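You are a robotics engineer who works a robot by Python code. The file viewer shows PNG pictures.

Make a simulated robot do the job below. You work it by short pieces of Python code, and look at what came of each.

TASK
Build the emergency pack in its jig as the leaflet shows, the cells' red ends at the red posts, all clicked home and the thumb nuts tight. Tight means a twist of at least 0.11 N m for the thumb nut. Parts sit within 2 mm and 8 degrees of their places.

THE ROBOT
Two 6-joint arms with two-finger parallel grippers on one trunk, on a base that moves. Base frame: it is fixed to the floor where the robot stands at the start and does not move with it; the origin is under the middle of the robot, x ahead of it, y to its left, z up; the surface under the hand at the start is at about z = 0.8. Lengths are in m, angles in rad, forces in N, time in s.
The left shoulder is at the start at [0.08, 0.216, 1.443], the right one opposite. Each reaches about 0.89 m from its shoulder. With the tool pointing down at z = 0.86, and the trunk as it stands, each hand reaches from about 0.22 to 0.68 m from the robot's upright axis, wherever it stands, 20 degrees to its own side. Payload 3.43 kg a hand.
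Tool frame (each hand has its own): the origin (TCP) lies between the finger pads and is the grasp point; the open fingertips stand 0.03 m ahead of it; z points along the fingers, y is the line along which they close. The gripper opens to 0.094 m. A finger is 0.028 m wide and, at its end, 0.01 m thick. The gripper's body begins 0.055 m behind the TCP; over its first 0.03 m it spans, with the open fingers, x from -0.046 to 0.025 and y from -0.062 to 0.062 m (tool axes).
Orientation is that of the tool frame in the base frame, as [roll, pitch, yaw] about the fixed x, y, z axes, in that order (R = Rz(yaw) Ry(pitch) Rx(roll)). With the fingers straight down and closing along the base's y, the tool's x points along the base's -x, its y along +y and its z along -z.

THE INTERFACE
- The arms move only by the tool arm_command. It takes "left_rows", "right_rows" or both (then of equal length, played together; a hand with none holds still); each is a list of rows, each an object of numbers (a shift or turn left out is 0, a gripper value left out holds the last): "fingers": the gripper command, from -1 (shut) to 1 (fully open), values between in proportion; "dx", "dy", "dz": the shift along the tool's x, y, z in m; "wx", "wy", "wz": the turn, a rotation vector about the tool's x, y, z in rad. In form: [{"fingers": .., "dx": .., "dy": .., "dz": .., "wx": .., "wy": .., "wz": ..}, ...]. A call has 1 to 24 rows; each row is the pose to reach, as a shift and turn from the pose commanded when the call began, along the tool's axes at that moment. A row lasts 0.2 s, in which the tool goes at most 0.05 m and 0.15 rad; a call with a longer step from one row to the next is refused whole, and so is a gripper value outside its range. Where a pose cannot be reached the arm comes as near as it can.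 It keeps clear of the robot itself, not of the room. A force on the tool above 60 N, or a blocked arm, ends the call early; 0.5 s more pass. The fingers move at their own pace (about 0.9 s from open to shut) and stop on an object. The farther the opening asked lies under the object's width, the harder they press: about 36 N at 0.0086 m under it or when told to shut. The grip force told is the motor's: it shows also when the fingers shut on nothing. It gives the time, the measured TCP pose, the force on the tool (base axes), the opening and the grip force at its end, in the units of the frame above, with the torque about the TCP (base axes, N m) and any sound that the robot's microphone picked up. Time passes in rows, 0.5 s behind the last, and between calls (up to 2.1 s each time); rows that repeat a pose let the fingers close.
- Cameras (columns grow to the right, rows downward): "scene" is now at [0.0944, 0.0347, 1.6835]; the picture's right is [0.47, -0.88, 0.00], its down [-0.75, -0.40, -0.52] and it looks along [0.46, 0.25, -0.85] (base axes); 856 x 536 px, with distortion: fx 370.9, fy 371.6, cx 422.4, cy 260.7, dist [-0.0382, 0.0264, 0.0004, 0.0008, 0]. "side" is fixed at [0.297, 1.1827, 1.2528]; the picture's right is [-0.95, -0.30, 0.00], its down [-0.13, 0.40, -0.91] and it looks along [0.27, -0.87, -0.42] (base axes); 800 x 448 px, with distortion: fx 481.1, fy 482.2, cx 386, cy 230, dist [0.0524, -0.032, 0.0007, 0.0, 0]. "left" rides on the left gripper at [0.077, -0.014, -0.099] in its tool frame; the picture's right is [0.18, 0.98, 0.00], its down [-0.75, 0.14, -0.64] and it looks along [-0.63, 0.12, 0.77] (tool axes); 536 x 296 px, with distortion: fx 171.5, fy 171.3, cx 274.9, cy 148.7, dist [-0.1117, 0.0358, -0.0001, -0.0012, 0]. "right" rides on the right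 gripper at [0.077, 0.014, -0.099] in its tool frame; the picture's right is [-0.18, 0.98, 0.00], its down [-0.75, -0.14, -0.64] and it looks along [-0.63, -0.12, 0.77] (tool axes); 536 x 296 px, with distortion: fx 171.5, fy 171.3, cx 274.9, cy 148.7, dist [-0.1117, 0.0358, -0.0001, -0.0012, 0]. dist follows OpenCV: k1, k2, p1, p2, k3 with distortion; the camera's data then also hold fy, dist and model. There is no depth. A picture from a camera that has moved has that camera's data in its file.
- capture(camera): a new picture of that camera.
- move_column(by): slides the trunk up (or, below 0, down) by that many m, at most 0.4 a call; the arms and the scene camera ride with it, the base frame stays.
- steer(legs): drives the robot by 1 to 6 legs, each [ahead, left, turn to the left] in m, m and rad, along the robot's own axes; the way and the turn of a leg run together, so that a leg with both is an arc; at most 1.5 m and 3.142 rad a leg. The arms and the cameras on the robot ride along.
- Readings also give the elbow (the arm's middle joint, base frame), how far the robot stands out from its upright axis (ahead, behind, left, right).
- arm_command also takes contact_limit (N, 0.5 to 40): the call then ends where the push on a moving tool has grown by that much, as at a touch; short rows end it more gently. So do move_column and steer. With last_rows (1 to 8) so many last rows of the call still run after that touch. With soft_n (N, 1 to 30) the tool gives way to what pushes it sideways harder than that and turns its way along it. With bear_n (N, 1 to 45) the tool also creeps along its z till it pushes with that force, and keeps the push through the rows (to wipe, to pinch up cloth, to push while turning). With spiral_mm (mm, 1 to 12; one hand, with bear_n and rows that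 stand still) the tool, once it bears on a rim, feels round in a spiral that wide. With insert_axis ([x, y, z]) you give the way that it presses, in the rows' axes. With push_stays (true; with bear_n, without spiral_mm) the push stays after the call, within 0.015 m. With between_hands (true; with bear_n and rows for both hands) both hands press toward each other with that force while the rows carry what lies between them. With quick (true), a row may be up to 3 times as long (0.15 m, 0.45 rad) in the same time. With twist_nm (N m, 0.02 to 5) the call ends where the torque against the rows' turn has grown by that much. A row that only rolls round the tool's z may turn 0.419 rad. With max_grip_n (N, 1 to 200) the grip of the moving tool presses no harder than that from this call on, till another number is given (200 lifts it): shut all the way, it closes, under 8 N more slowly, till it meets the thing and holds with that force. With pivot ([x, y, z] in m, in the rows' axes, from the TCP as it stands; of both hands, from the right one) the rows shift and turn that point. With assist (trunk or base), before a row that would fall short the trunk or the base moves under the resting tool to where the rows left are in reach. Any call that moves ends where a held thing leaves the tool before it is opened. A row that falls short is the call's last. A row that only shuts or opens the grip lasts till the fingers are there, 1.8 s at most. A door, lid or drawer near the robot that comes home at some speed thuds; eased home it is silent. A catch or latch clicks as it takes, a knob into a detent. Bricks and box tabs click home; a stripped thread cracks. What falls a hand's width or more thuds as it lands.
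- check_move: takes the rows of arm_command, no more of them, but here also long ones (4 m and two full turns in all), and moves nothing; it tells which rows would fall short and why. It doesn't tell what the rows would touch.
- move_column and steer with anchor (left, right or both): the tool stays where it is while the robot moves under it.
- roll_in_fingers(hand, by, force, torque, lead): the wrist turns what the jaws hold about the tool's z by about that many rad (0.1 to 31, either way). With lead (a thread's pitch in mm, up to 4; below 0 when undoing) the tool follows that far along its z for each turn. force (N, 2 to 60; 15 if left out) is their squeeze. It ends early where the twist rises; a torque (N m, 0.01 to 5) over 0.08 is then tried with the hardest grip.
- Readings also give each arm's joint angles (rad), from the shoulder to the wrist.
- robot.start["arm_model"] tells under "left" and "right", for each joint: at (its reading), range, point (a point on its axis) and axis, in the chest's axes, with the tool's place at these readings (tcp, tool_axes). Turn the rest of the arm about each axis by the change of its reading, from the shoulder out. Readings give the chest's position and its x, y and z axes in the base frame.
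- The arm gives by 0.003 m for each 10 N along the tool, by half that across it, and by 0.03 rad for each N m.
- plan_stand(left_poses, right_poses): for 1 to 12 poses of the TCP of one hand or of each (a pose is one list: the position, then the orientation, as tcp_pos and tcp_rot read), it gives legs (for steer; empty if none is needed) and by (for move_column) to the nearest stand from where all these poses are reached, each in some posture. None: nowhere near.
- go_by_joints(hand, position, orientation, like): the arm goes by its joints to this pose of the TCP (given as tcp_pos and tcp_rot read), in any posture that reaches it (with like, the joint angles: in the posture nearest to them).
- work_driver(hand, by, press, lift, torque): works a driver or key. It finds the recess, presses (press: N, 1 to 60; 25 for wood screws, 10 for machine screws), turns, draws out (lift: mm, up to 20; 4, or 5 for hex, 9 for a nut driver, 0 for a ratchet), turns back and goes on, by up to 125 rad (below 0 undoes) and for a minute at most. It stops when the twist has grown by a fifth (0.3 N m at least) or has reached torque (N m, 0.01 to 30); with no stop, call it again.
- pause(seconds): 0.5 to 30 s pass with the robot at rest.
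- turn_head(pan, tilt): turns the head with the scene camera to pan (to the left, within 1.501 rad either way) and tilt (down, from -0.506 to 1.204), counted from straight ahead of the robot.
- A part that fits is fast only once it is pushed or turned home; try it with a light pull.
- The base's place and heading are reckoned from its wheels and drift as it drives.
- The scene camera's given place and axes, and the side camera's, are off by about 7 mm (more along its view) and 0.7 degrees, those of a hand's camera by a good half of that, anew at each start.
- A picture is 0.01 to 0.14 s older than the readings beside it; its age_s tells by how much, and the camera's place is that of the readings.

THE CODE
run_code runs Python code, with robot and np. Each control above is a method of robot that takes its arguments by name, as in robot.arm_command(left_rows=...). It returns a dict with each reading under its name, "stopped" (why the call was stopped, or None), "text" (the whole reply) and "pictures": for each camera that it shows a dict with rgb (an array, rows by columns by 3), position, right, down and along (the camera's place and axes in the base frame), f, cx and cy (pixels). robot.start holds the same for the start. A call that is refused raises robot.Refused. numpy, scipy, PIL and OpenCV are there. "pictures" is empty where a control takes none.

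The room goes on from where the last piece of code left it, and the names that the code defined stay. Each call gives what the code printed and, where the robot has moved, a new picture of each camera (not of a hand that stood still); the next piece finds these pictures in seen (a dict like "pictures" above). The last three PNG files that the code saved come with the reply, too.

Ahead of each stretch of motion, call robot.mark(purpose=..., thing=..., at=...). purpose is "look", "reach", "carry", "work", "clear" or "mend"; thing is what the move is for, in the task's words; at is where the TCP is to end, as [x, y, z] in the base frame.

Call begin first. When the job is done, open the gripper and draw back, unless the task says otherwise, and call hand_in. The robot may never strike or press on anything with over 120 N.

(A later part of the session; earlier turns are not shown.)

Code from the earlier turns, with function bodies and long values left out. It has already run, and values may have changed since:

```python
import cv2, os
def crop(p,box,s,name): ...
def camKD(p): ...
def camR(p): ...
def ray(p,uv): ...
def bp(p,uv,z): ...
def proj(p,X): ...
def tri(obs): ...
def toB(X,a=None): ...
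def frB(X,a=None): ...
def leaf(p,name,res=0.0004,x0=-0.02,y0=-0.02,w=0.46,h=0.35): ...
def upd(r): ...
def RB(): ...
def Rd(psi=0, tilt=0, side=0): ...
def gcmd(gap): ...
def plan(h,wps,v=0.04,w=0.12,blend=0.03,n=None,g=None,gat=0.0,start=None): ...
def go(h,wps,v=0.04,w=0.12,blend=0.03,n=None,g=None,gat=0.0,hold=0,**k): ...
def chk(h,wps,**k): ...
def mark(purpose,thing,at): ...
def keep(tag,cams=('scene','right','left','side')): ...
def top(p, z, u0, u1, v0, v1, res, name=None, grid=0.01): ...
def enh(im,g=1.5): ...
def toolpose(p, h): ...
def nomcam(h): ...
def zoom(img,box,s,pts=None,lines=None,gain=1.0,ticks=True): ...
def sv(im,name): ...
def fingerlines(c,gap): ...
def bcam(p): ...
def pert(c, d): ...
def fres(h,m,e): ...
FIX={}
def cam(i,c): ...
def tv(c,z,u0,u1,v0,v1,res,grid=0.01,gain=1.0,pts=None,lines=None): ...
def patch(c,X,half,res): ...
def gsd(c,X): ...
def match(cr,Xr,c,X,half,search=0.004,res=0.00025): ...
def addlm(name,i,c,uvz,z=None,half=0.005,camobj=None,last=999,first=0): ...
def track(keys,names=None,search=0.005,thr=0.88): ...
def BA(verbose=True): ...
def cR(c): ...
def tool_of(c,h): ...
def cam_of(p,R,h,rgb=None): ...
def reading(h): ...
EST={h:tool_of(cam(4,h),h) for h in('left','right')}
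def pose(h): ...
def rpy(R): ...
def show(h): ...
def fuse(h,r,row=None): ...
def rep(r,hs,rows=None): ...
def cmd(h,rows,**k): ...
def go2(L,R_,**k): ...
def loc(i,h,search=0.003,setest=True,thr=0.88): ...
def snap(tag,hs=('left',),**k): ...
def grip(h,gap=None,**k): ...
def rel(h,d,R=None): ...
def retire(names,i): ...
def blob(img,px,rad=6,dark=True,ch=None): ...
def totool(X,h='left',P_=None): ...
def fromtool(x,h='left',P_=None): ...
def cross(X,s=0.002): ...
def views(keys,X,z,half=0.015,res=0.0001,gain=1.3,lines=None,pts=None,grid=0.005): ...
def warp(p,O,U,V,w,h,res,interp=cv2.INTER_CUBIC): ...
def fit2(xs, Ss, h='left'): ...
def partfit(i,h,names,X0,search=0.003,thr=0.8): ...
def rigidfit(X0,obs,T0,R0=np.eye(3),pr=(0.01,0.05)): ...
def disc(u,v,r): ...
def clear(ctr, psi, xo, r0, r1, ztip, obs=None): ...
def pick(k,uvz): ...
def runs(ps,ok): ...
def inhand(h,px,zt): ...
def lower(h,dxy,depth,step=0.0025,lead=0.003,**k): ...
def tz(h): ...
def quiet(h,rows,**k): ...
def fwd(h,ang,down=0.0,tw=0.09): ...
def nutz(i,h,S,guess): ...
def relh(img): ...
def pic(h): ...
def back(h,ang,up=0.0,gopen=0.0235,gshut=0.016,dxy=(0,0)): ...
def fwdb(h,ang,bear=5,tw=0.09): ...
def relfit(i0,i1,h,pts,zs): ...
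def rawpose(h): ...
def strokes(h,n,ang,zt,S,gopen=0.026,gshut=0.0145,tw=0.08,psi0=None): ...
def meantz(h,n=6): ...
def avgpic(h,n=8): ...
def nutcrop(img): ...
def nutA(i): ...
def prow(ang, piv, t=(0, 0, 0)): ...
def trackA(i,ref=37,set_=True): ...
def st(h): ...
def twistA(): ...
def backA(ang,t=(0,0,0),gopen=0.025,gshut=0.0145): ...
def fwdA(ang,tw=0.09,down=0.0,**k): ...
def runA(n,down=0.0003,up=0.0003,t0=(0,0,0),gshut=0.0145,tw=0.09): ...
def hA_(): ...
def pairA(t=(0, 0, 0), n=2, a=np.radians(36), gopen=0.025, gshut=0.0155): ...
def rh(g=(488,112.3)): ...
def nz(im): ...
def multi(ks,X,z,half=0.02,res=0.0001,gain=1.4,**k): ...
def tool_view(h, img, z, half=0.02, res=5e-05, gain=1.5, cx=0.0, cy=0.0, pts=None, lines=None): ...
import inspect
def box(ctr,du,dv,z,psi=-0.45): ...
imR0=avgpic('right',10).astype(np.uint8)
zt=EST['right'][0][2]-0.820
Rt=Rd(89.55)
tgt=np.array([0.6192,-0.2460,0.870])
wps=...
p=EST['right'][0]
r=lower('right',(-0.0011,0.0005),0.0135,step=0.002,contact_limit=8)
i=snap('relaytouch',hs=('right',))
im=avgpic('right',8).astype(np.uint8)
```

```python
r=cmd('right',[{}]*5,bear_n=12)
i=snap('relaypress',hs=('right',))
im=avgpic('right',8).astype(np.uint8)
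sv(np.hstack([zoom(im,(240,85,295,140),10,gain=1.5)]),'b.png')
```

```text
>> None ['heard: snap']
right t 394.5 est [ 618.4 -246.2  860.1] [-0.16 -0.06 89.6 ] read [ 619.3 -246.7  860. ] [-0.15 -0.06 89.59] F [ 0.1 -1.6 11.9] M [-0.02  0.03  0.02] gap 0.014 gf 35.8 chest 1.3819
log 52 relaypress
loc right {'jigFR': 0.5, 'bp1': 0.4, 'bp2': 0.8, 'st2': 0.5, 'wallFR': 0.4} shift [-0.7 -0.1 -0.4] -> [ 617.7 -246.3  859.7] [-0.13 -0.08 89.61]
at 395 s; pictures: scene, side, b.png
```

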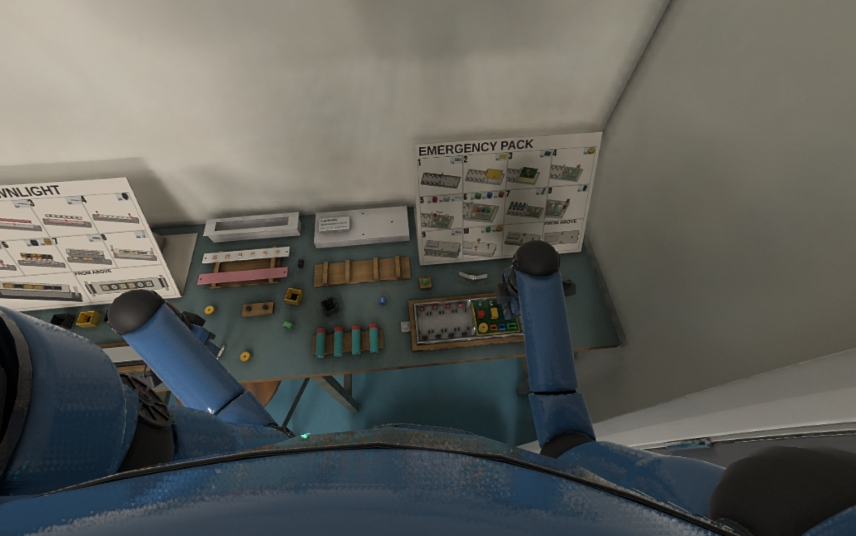

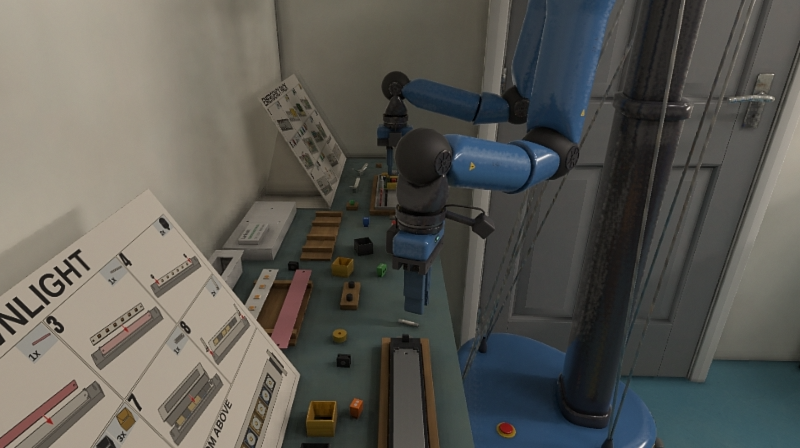

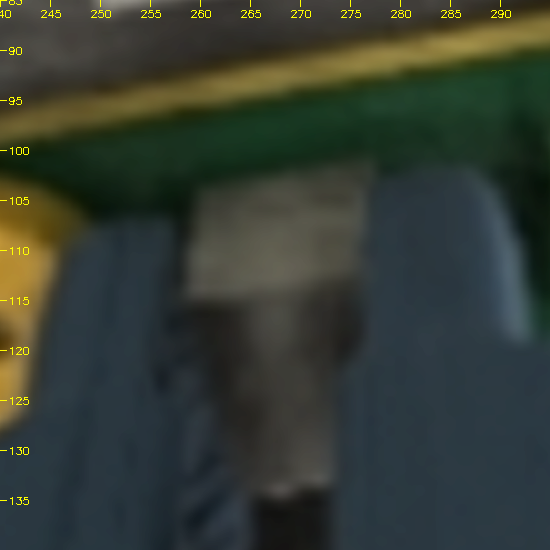

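```python
p=EST['right'][0]
mark('clear','white relay',[0.68,-0.385,0.880])
r=grip('right',0.021)
Rw=[(p+[0,0,0.03],None),(np.array([0.66,-0.33,0.892]),Rd(40)),(np.array([0.68,-0.385,0.880]),Rd(5))]
Lw=[(np.array([0.5894,0.4185,0.848]),Rd(-19.5)),(np.array([0.5894,0.4185,0.8375]),Rd(-19.5))]
print(robot.check_move(right_rows=plan('right',Rw,v=0.035,blend=0.015))['text'])
r=go('right',Rw,v=0.035,blend=0.015)
mark('reach','fuse',[0.5894,0.4185,0.8325])
r=go('left',Lw,v=0.015)
r=lower('left',(0,0),0.008,step=0.0012,lead=0.002,contact_limit=3)
i=snap('fusedown',hs=('left','right'))
im=avgpic('left',8).astype(np.uint8)
sv(np.hstack([zoom(im,(250,95,310,165),8,gain=1.2),cv2.resize(tool_view('left',im,0.0268,half=0.025,res=0.0001,cx=-0.008,gain=1.2),(560,560))]),'b.png')
sv(np.vstack([views([(i,'right'),(i,'scene')],[0.625,-0.22],0.826,half=0.05,res=0.0002,gain=1.5)]),'a.png')
```

```text
right t 395.6 est [ 618.  -246.4  859.5] [-0.13 -0.06 89.64] read [ 619.7 -247.2  858.6] [-0.09 -0.06 89.7 ] F [ 0.6  0.6 -0.3] M [ 0.04 -0.01  0.01] gap 0.0211 gf 0.1 chest 1.3835
every row is in reach
right t 399.1 est [ 681.2 -385.2  874. ] [-0.12  0.22  5.29] read [ 681.8 -385.3  873.8] [-0.15  0.23  5.25] F [-0.2 -0.   0.1] M [-0.02 -0.02 -0.01] gap 0.0211 gf 0.1 chest 1.3835
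left t 400.0 est [588.7 418.7 837.9] [  0.11   0.   -19.55] read [588.9 419.1 837.8] [  0.21   0.   -19.57] F [ 0.7 -0.4  0. ] M [-0.02  0.03  0.01] gap 0.0161 gf 0.1 chest 1.3835
left t 401.8 est [588.9 418.8 830.2] [  0.15   0.   -19.57] read [589.6 420.  830.2] [  0.21   0.   -19.57] F [0.  0.8 0.2] M [-0.04 -0.06  0.03] gap 0.0161 gf 0.1 chest 1.3835
log 53 fusedown
loc left few []
loc right {'bp1': 0.5, 'st1': 0.3, 'st3': 1.1, 'wallFR': 0.4} shift [-0.9 -0.4 -0.3] -> [ 680.3 -385.7  873.7] [-0.11  0.25  5.37]
at 402 s; pictures: scene, right, left, side, b.png, a.png
```

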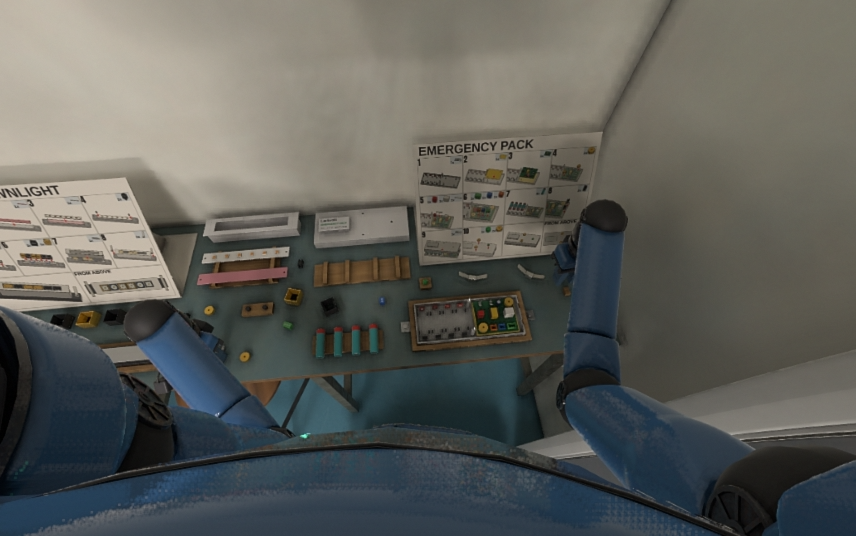

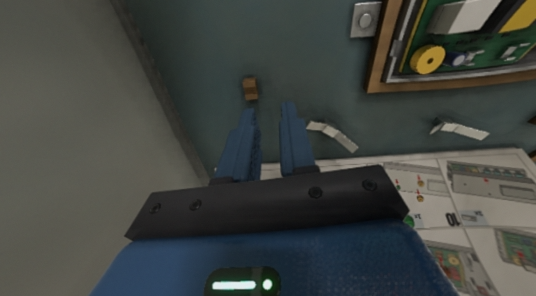

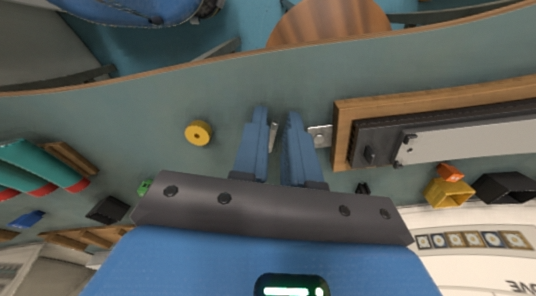

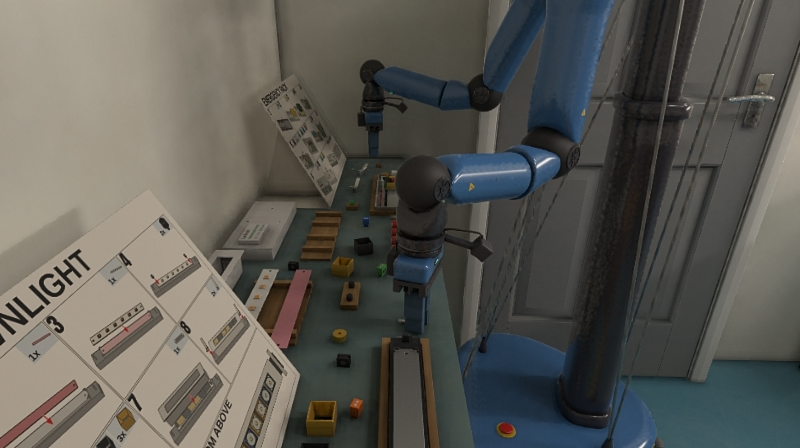

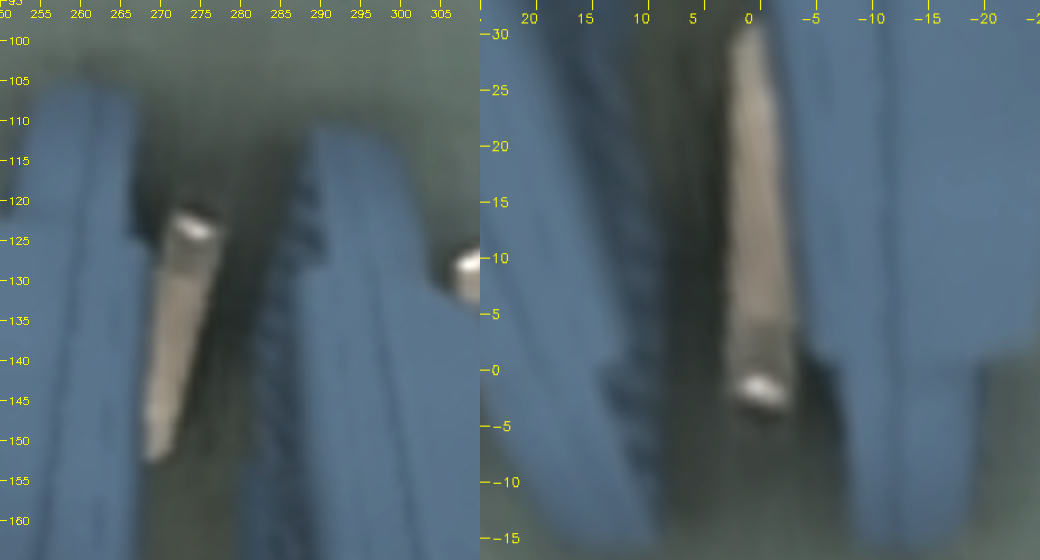

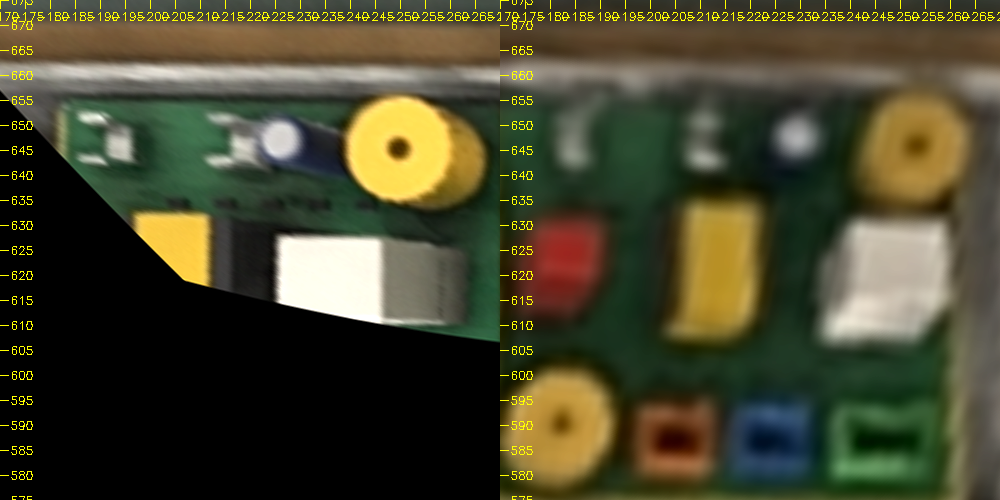

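```python
rows=[dict(dz=0.001*(j+1)) for j in range(5)]
r=cmd('left',rows,contact_limit=2.5)
im=avgpic('left',8).astype(np.uint8)
sv(np.hstack([zoom(im,(250,95,310,165),8,gain=1.2),cv2.resize(tool_view('left',im,0.0268,half=0.025,res=0.0001,cx=-0.008,gain=1.2),(560,560))]),'b.png')
```

```text
>> stopped in row 2 (left hand): the force on the tool changed by as much as was asked; the commanded pose now lies on the row's line, as far along as the tool got ["stopped in row 2 (left hand): the force on the tool changed by as much as was asked; the commanded pose now lies on the row's line, as far along as the tool got"]
left t 402.8 est [589.4 419.  830.2] [  0.2    0.01 -19.6 ] read [589.8 420.  829.8] [  0.21   0.   -19.57] F [-0.3 -0.  -0.5] M [0.01 0.03 0.01] gap 0.0161 gf 0.0 chest 1.3835
at 403 s; pictures: scene, side, b.png
```

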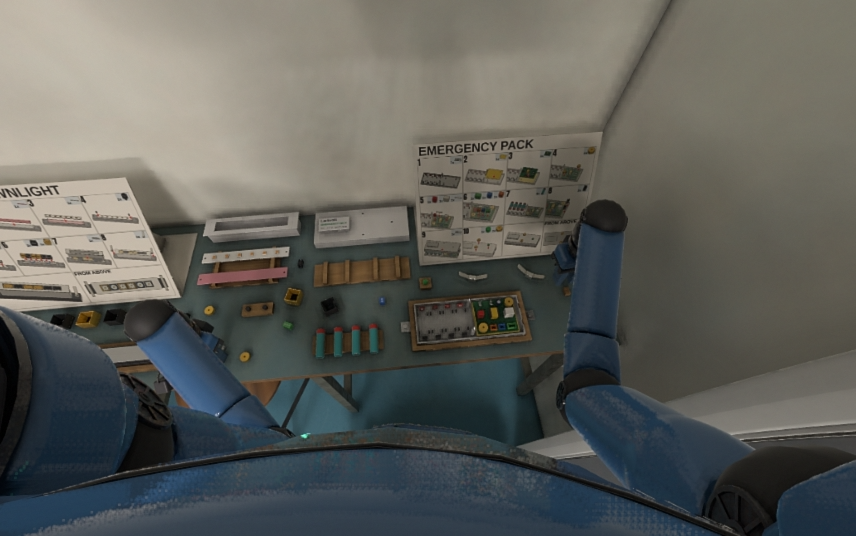

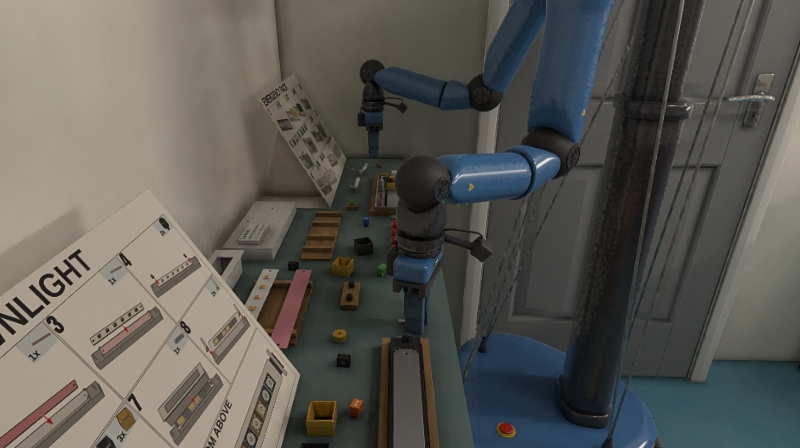

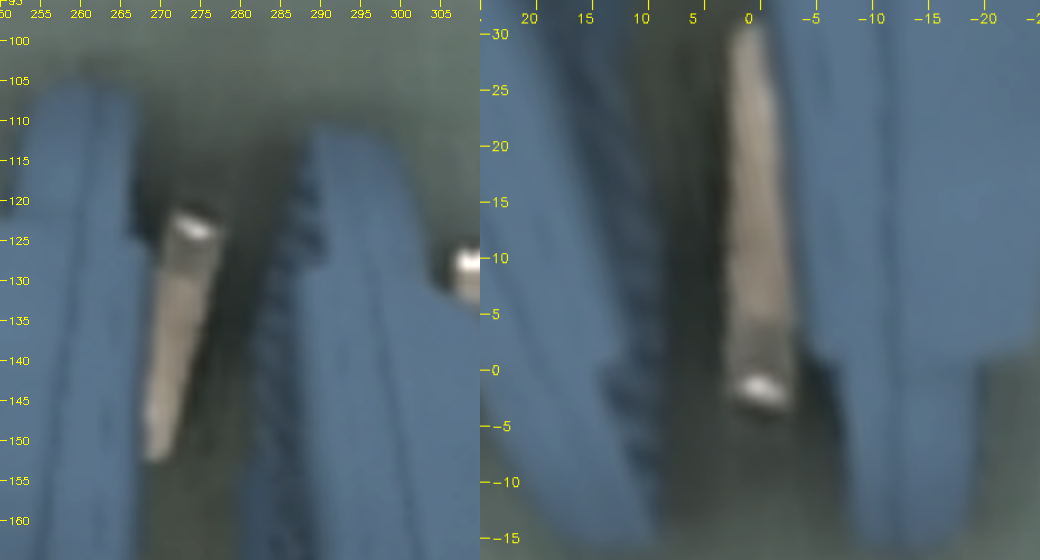

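```python
r=grip('left')
imF0=avgpic('left',10).astype(np.uint8)
sv(np.hstack([zoom(imF0,(250,95,310,165),8,gain=1.4),cv2.resize(tool_view('left',imF0,0.0268,half=0.025,res=0.0001,cx=-0.008,gain=1.4),(560,560))]),'b.png')
cR=dict(cam(53,'right'));cR['rgb']=avgpic('right',12).astype(np.uint8);FIX[(53,'right')]=cR
sv(np.vstack([views([(53,'right'),(39,'left'),(47,'left')],[0.647,-0.200],z,half=0.022,res=0.0001,gain=1.5) for z in (0.818,0.826)]),'a.png')
```

```text
left t 404.0 est [589.5 418.9 830.2] [  0.19   0.01 -19.6 ] read [589.9 419.7 829.7] [  0.21   0.   -19.57] F [ 0.4 -1.   0.3] M [-0.   -0.01  0.02] gap 0.0051 gf 36.1 chest 1.3835
at 404 s; pictures: scene, left, side, b.png, a.png
```

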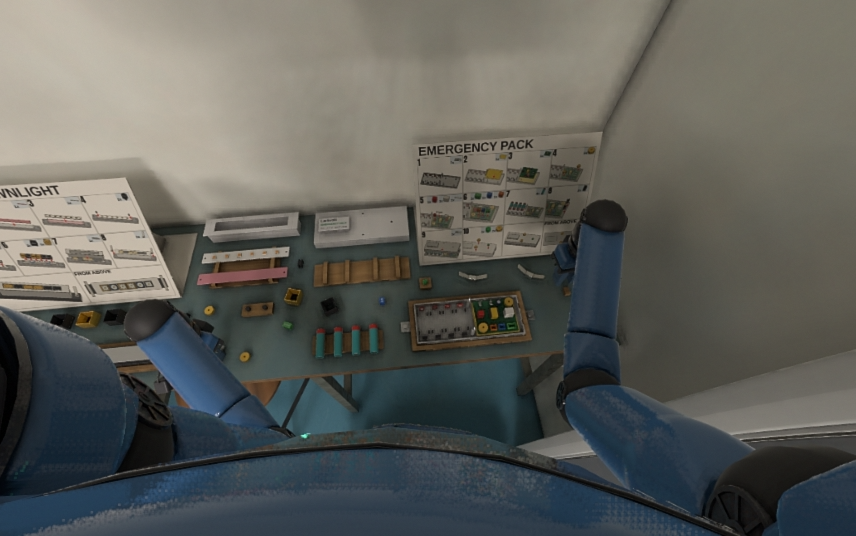

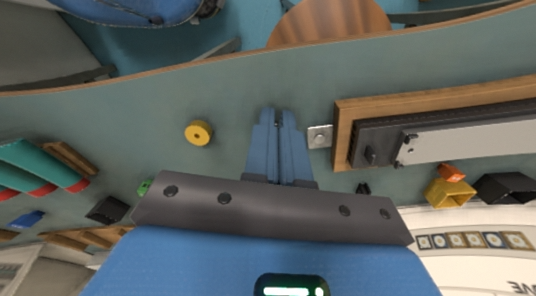

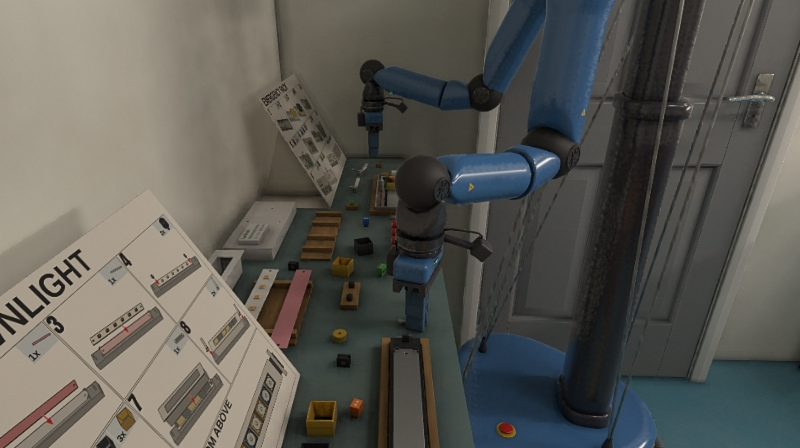

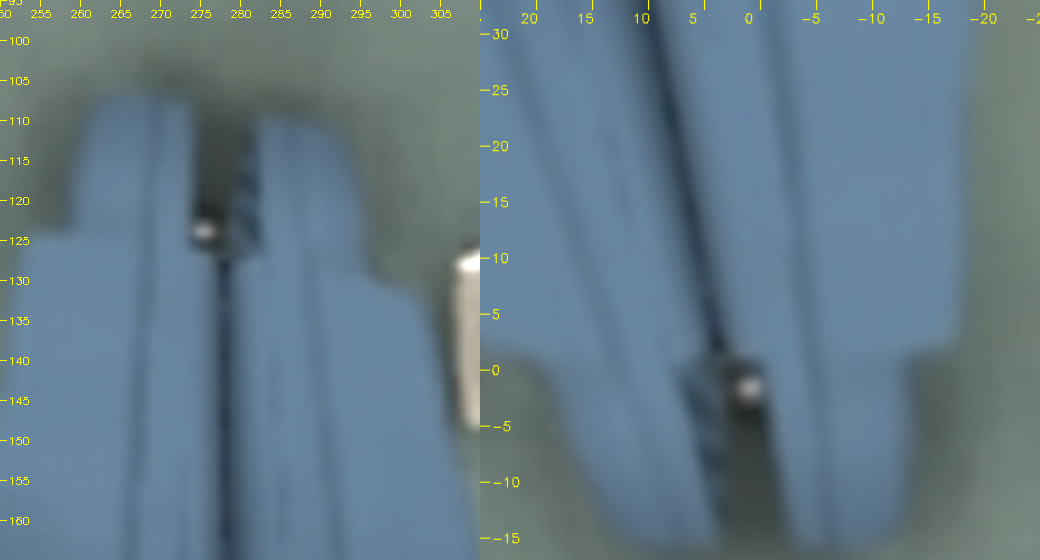

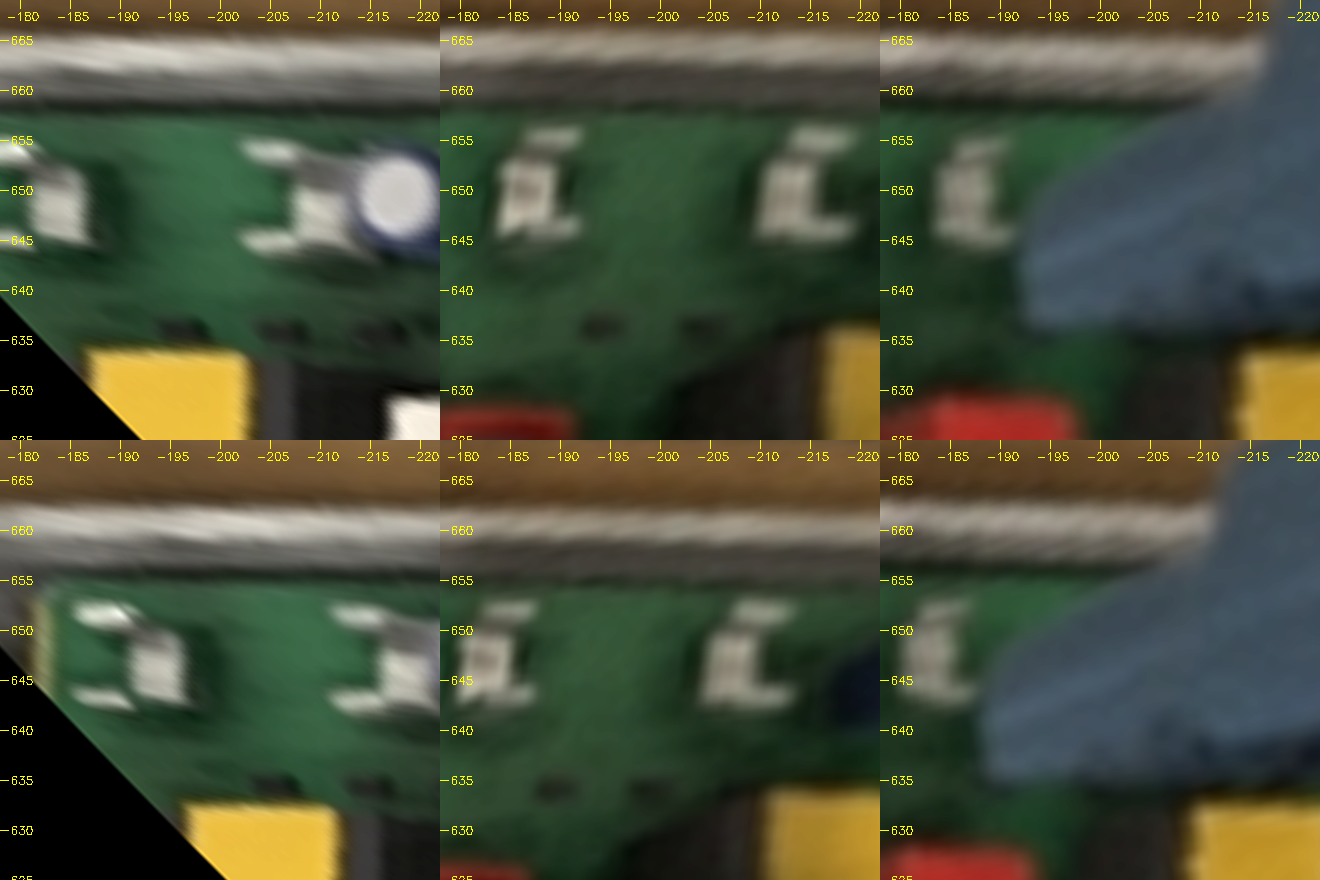

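```python
Rt=Rd(-90.45)
tgt=np.array([0.6478,-0.1872,0.861])
mark('carry','fuse',[tgt[0],tgt[1],0.854])
p=EST['left'][0]
wps=[(p+[0,0,0.035],None),(np.array([0.60,0.34,0.892]),Rd(-28)),(np.array([tgt[0],tgt[1]+0.012,0.895]),Rt),(tgt+[0,0,0.016],Rt),(tgt,Rt)]
print(robot.check_move(left_rows=plan('left',wps,v=0.044,blend=0.02))['text'])
r=go('left',wps,v=0.044,blend=0.02,hold=1)
i=snap('fusehover',hs=('left',));print(i)
FIX[(i,'right')]=dict(cR);FIX[(i,'right')]['rgb']=avgpic('right',12).astype(np.uint8)
im=avgpic('left',10).astype(np.uint8);FIX[(i,'left')]['rgb']=im
sv(np.hstack([zoom(im,(250,90,305,145),10,gain=1.6),zoom(imF0,(250,90,305,145),10,gain=1.4)]),'b.png')
zf=EST['left'][0][2]-0.0267;print(zf)
sv(np.vstack([views([(i,'left'),(i,'right')],[0.647,-0.200],z,half=0.025,res=0.0001,gain=1.6) for z in (0.824,zf)]),'a.png')
```

```text
every row is in reach
Traceback (most recent call last):
  File "code15", line 38, in cmd
    return rep(robot.arm_command(**{h+'_rows':rows},**k),[h],[rows] if free else None)
  File "code15", line 34, in rep
    fuse(h,r,rows[j][-1] if rows and not r.get('stopped') else None);show(h)
    ~~~~^^^^^^^^^^^^^^^^^^^^^^^^^^^^^^^^^^^^^^^^^^^^^^^^^^^^^^^^^^^^
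  File "code15", line 20, in fuse
    ms.append(tool_of(pert(bcam(pic),MNT[h]),h))
              ~~~~~~~^^^^^^^^^^^^^^^^^^^^^^^^^^
  File "code15", line 4, in tool_of
    m=pert(NOM[h],MNT[h]);R=cR(c)@cR(m).T;return c['position']-R@m['position'],R
                            ~~^^^
TypeError: 'dict' object is not callable
at 408 s; pictures: scene, left, side
```

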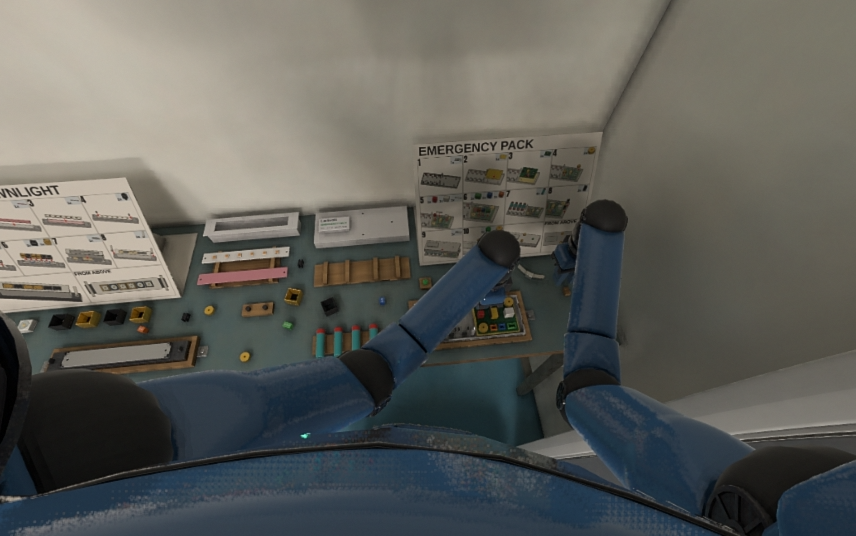

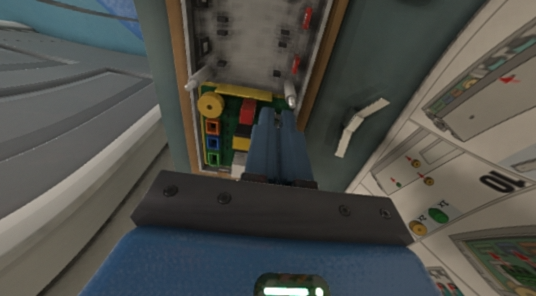

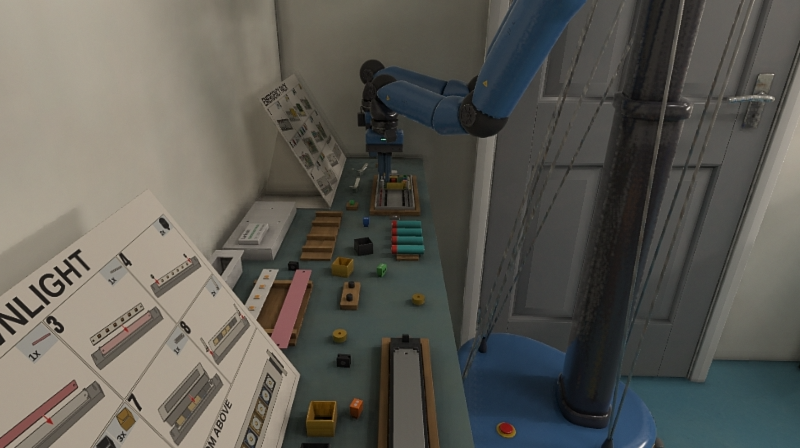

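```python
camR53=cR
def cR(c): return np.c_[c['right'],c['down'],c['along']]
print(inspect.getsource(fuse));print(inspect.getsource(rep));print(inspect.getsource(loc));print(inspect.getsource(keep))
import re
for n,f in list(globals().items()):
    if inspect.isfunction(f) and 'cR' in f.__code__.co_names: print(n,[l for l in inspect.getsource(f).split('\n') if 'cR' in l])
show('left')
```

```text
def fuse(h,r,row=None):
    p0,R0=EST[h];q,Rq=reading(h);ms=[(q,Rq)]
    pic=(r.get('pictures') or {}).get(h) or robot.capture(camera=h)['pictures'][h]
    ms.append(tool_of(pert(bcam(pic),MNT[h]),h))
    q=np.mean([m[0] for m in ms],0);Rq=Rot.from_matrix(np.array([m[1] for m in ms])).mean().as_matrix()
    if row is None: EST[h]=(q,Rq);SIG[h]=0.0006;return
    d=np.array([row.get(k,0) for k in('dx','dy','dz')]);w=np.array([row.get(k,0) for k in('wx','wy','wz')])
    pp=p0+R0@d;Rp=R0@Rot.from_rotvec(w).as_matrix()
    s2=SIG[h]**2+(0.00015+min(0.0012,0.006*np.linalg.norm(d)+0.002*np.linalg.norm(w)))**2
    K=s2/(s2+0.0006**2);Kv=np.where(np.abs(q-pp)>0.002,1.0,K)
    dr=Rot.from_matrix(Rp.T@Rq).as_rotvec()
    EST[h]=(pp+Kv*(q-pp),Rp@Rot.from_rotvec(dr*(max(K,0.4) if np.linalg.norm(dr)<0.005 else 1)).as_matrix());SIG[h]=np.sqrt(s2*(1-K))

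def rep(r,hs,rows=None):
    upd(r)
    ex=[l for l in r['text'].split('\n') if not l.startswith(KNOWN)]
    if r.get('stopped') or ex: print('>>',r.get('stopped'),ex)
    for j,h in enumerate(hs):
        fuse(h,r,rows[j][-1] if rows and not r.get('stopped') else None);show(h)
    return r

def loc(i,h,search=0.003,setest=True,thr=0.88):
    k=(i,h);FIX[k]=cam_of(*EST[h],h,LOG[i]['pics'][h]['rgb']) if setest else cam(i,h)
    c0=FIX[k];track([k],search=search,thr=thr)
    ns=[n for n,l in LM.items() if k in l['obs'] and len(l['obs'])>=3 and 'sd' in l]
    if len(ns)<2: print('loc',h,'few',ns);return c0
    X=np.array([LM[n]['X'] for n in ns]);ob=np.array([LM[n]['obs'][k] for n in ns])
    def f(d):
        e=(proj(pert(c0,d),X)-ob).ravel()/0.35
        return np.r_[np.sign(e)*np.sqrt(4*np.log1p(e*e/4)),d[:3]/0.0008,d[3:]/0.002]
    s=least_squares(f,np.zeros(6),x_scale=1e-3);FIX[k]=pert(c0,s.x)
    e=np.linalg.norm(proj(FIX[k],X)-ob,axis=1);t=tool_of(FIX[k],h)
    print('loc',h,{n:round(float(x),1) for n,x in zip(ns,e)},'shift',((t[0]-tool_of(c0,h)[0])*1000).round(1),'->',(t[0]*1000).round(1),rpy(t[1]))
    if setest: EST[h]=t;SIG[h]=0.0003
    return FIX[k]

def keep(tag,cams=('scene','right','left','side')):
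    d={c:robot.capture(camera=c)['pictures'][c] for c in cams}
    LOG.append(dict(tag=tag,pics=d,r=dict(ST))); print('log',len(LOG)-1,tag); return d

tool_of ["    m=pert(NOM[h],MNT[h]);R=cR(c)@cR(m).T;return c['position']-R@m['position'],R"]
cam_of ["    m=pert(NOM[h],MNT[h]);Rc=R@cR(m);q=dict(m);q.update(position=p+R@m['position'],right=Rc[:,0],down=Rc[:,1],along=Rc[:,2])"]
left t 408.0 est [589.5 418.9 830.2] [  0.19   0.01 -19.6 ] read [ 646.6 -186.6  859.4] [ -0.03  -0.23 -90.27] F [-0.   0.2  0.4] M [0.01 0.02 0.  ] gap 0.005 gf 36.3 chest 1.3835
at 408 s; pictures: none, as the robot has not moved
```

```python
fuse('left',{},None)
i=snap('fusehover',hs=('left',));print(i)
def obs_right(i):
    FIX[(i,'right')]=dict(camR53);FIX[(i,'right')]['rgb']=avgpic('right',12).astype(np.uint8)
obs_right(i)
im=avgpic('left',10).astype(np.uint8);FIX[(i,'left')]['rgb']=im
sv(np.hstack([zoom(im,(250,90,305,145),10,gain=1.6),zoom(imF0,(250,90,305,145),10,gain=1.4)]),'b.png')
zf=EST['left'][0][2]-0.0267;print(zf)
sv(np.vstack([views([(i,'left'),(i,'right')],[0.647,-0.200],z,half=0.025,res=0.0001,gain=1.6) for z in (0.824,zf)]),'a.png')
```

```text
log 54 fusehover
loc left {'st1': 0.2, 'st2': 0.5} shift [-1.  -0.4 -0.8] -> [ 645.2 -187.3  859.7] [ -0.02  -0.21 -90.35]
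54
0.8330186666276942
at 408 s; pictures: b.png, a.png
```

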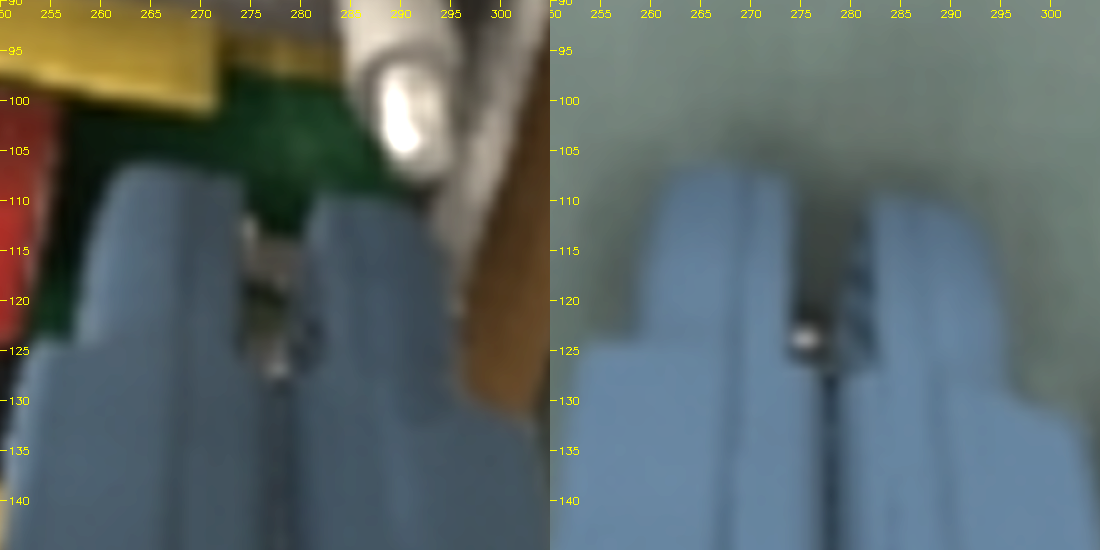

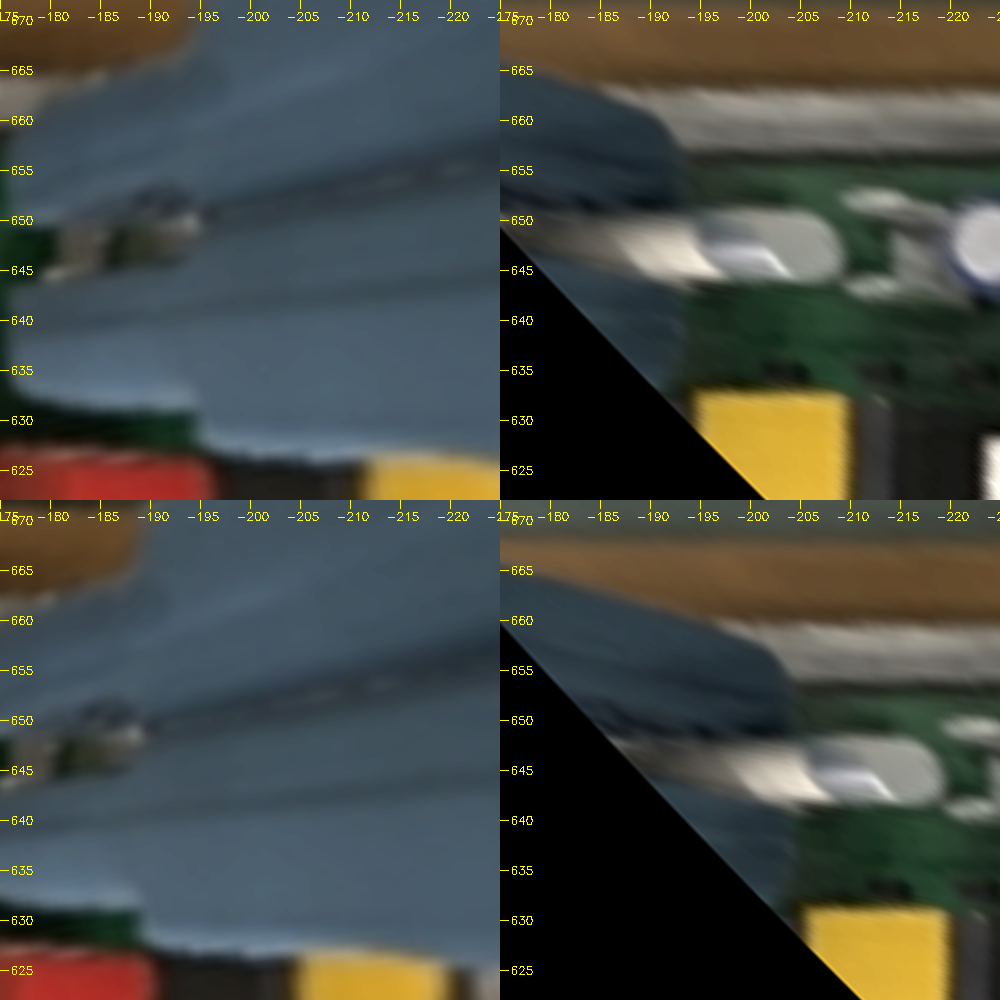

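```python
r=lower('left',(0.0025,0.0005),0.009,step=0.0015,lead=0.002,contact_limit=3)
i=snap('fusetouch',hs=('left',));obs_right(i)
im=avgpic('left',10).astype(np.uint8);FIX[(i,'left')]['rgb']=im
zf=EST['left'][0][2]-0.0267;print(zf)
sv(np.vstack([views([(i,'left'),(i,'right')],[0.647,-0.200],z,half=0.025,res=0.0001,gain=1.6) for z in (0.824,zf)]),'a.png')
```

```text
>> stopped in row 7 (left hand): the force on the tool changed by as much as was asked; the commanded pose now lies on the row's line, as far along as the tool got ["stopped in row 7 (left hand): the force on the tool changed by as much as was asked; the commanded pose now lies on the row's line, as far along as the tool got"]
left t 410.0 est [ 649.4 -185.9  854.6] [ -0.08  -0.22 -90.25] read [ 648.9 -185.6  853.5] [ -0.15  -0.23 -90.27] F [-0.7  0.4  1.1] M [ 0.02  0.06 -0.01] gap 0.005 gf 36.4 chest 1.3835
log 55 fusetouch
loc left {'st1': 0.2, 'st2': 0.4} shift [-1.  -0.6 -0.5] -> [ 648.4 -186.5  854.1] [ -0.13  -0.22 -90.31]
0.82743483103715
at 410 s; pictures: scene, left, side, a.png
```

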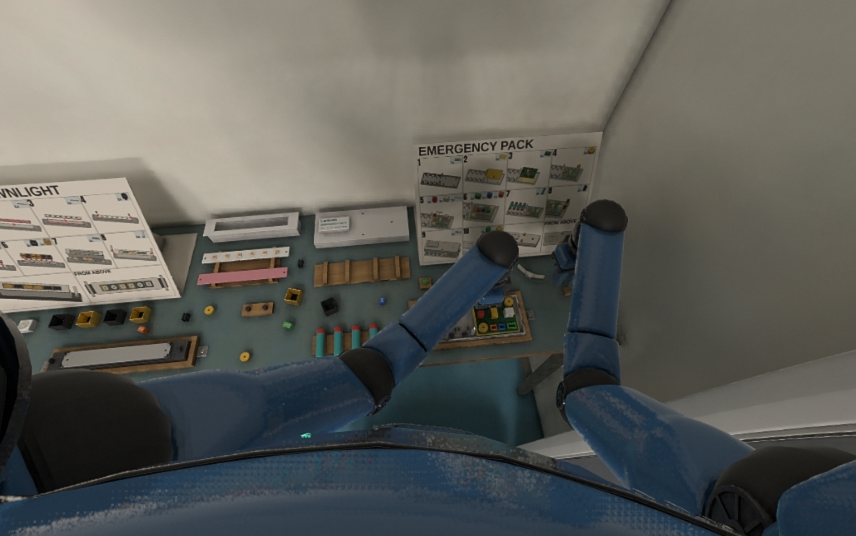

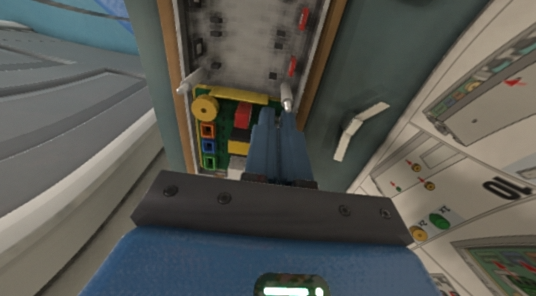

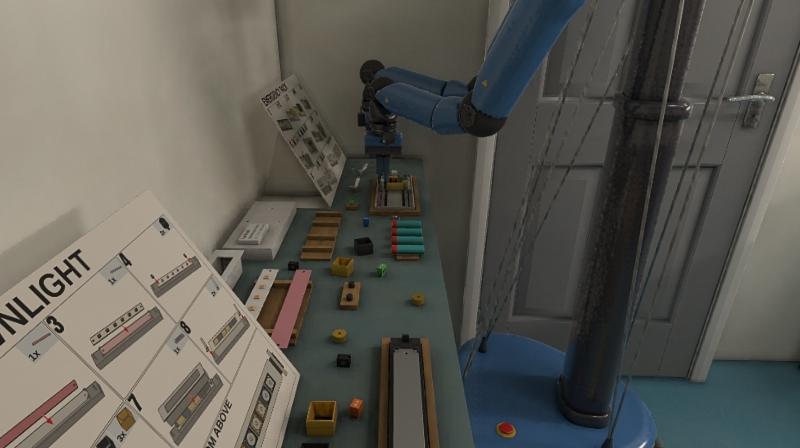

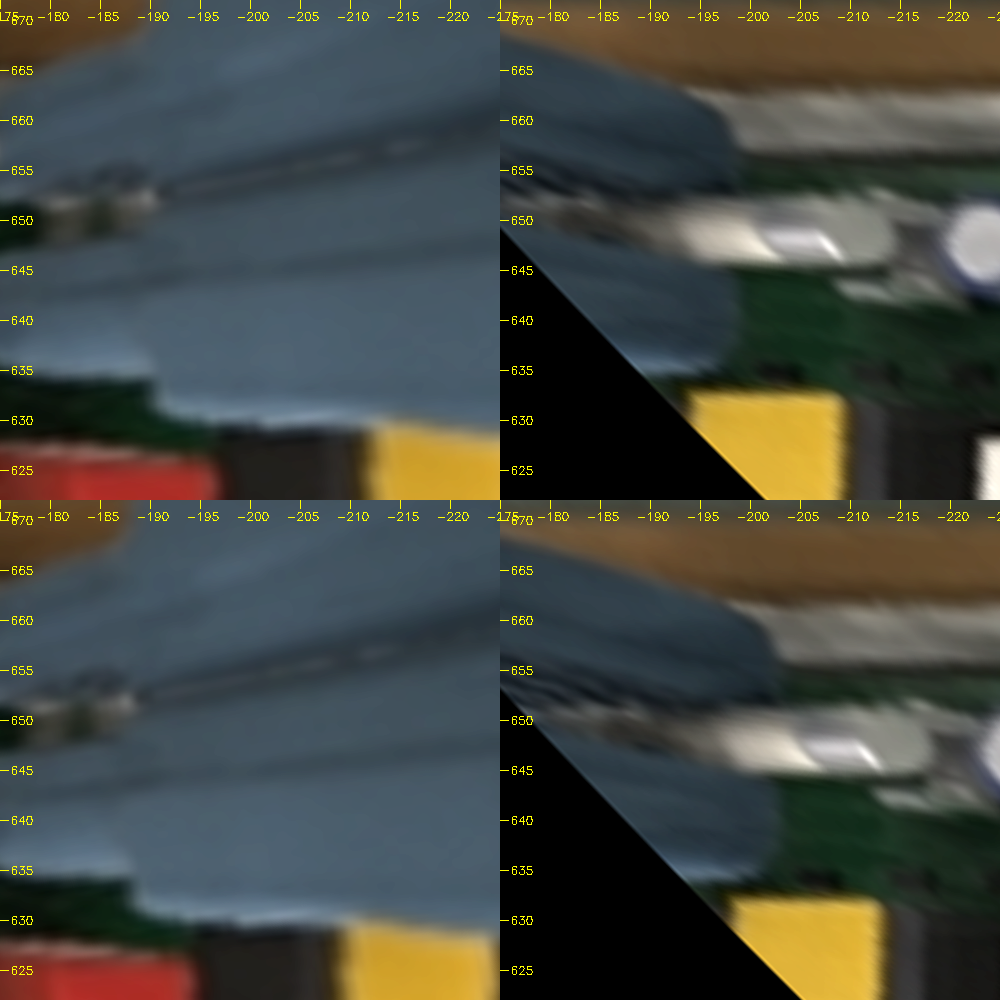

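```python
mark('work','fuse',EST['left'][0]+[0,-0.008,0.001])
r=cmd('left',[dict(fingers=gcmd(0.0095))]*3)
i=snap('fusedrop',hs=('left',));obs_right(i)
im=avgpic('left',10).astype(np.uint8);FIX[(i,'left')]['rgb']=im
sv(np.vstack([views([(i,'left'),(i,'right')],[0.647,-0.200],z,half=0.025,res=0.0001,gain=1.6) for z in (0.8225,)]),'a.png')
```

```text
left t 411.0 est [ 648.7 -186.4  854.2] [ -0.12  -0.21 -90.3 ] read [ 649.1 -185.7  853.3] [ -0.15  -0.23 -90.27] F [-2.6  0.4  0.3] M [ 0.03  0.07 -0.01] gap 0.0103 gf 1.3 chest 1.3826
log 56 fusedrop
loc left {'st1': 0.2, 'st2': 0.3} shift [-0.2 -0.3 -0.2] -> [ 648.5 -186.7  854. ] [ -0.13  -0.2  -90.33]
at 411 s; pictures: scene, left, side, a.png
```

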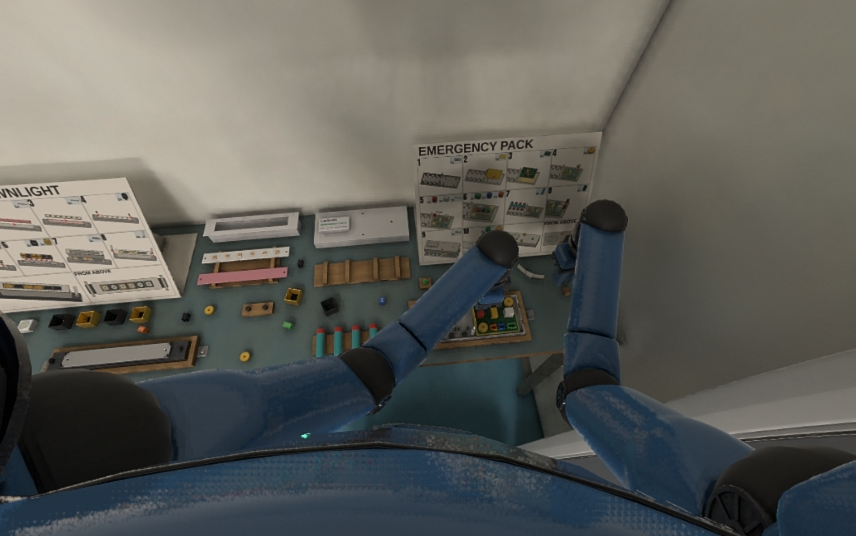

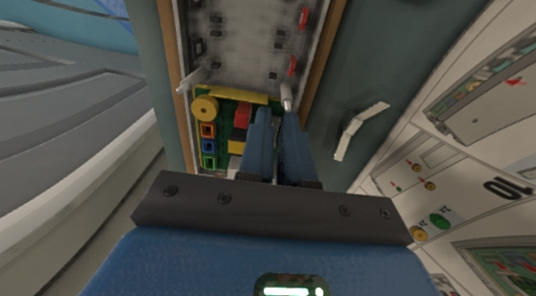

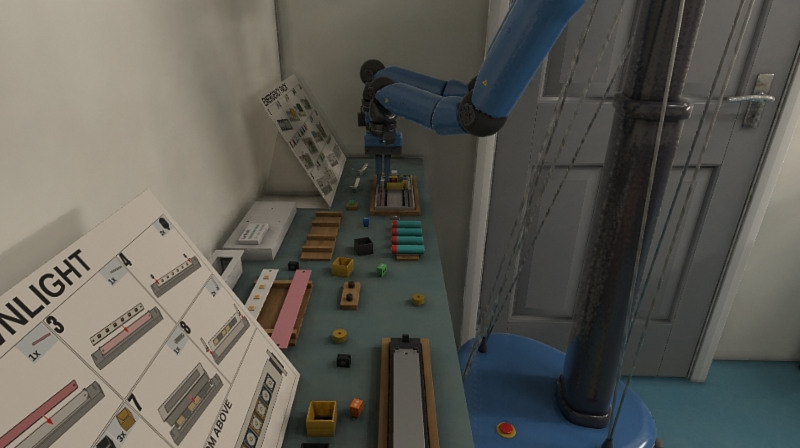

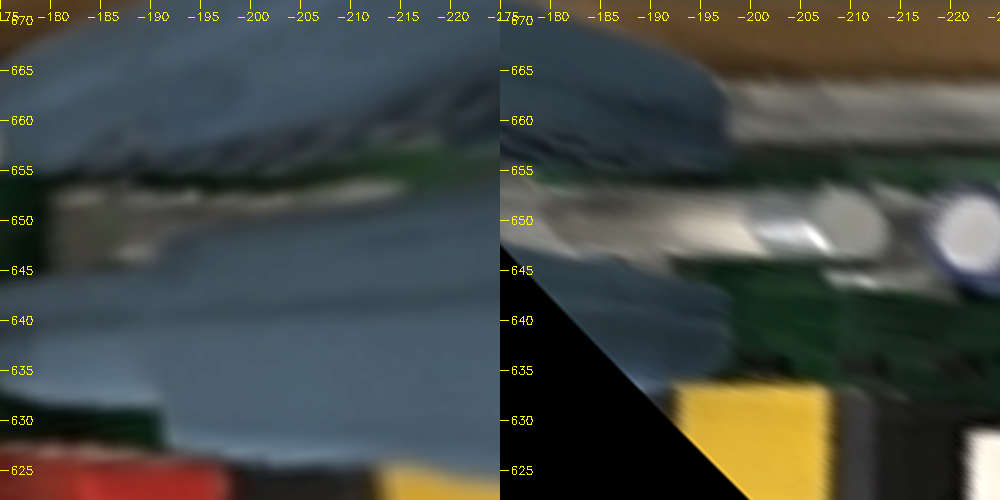

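```python
rows=[dict(dz=-0.005,fingers=gcmd(0.0115)),dict(dz=-0.010),dict(dz=-0.0105,dx=-0.002,fingers=-1.0),dict(dz=-0.0105,dx=-0.007),dict(dz=-0.0105,dx=-0.0115,dy=-0.0004),dict(dz=-0.010,dx=-0.012,dy=-0.0004)]
r=cmd('left',rows)
i=snap('fusetop',hs=('left',));obs_right(i)
sv(np.vstack([views([(i,'left'),(i,'right')],[0.647,-0.200],z,half=0.025,res=0.0001,gain=1.6) for z in (0.8268,)]),'a.png')
```

```text
left t 412.4 est [ 648.6 -198.4  864.1] [ -0.15  -0.15 -90.34] read [ 650.3 -197.4  863.7] [ -0.15  -0.06 -90.33] F [ 0.1 -0.8  0. ] M [ 0.01 -0.   -0.01] gap 0.0 gf 27.7 chest 1.3831
log 57 fusetop
loc left {'st1': 0.3, 'st2': 0.3, 'wallNR': 0.1} shift [0.  0.2 0.6] -> [ 648.6 -198.2  864.6] [ -0.15  -0.15 -90.36]
at 412 s; pictures: scene, left, side, a.png
```

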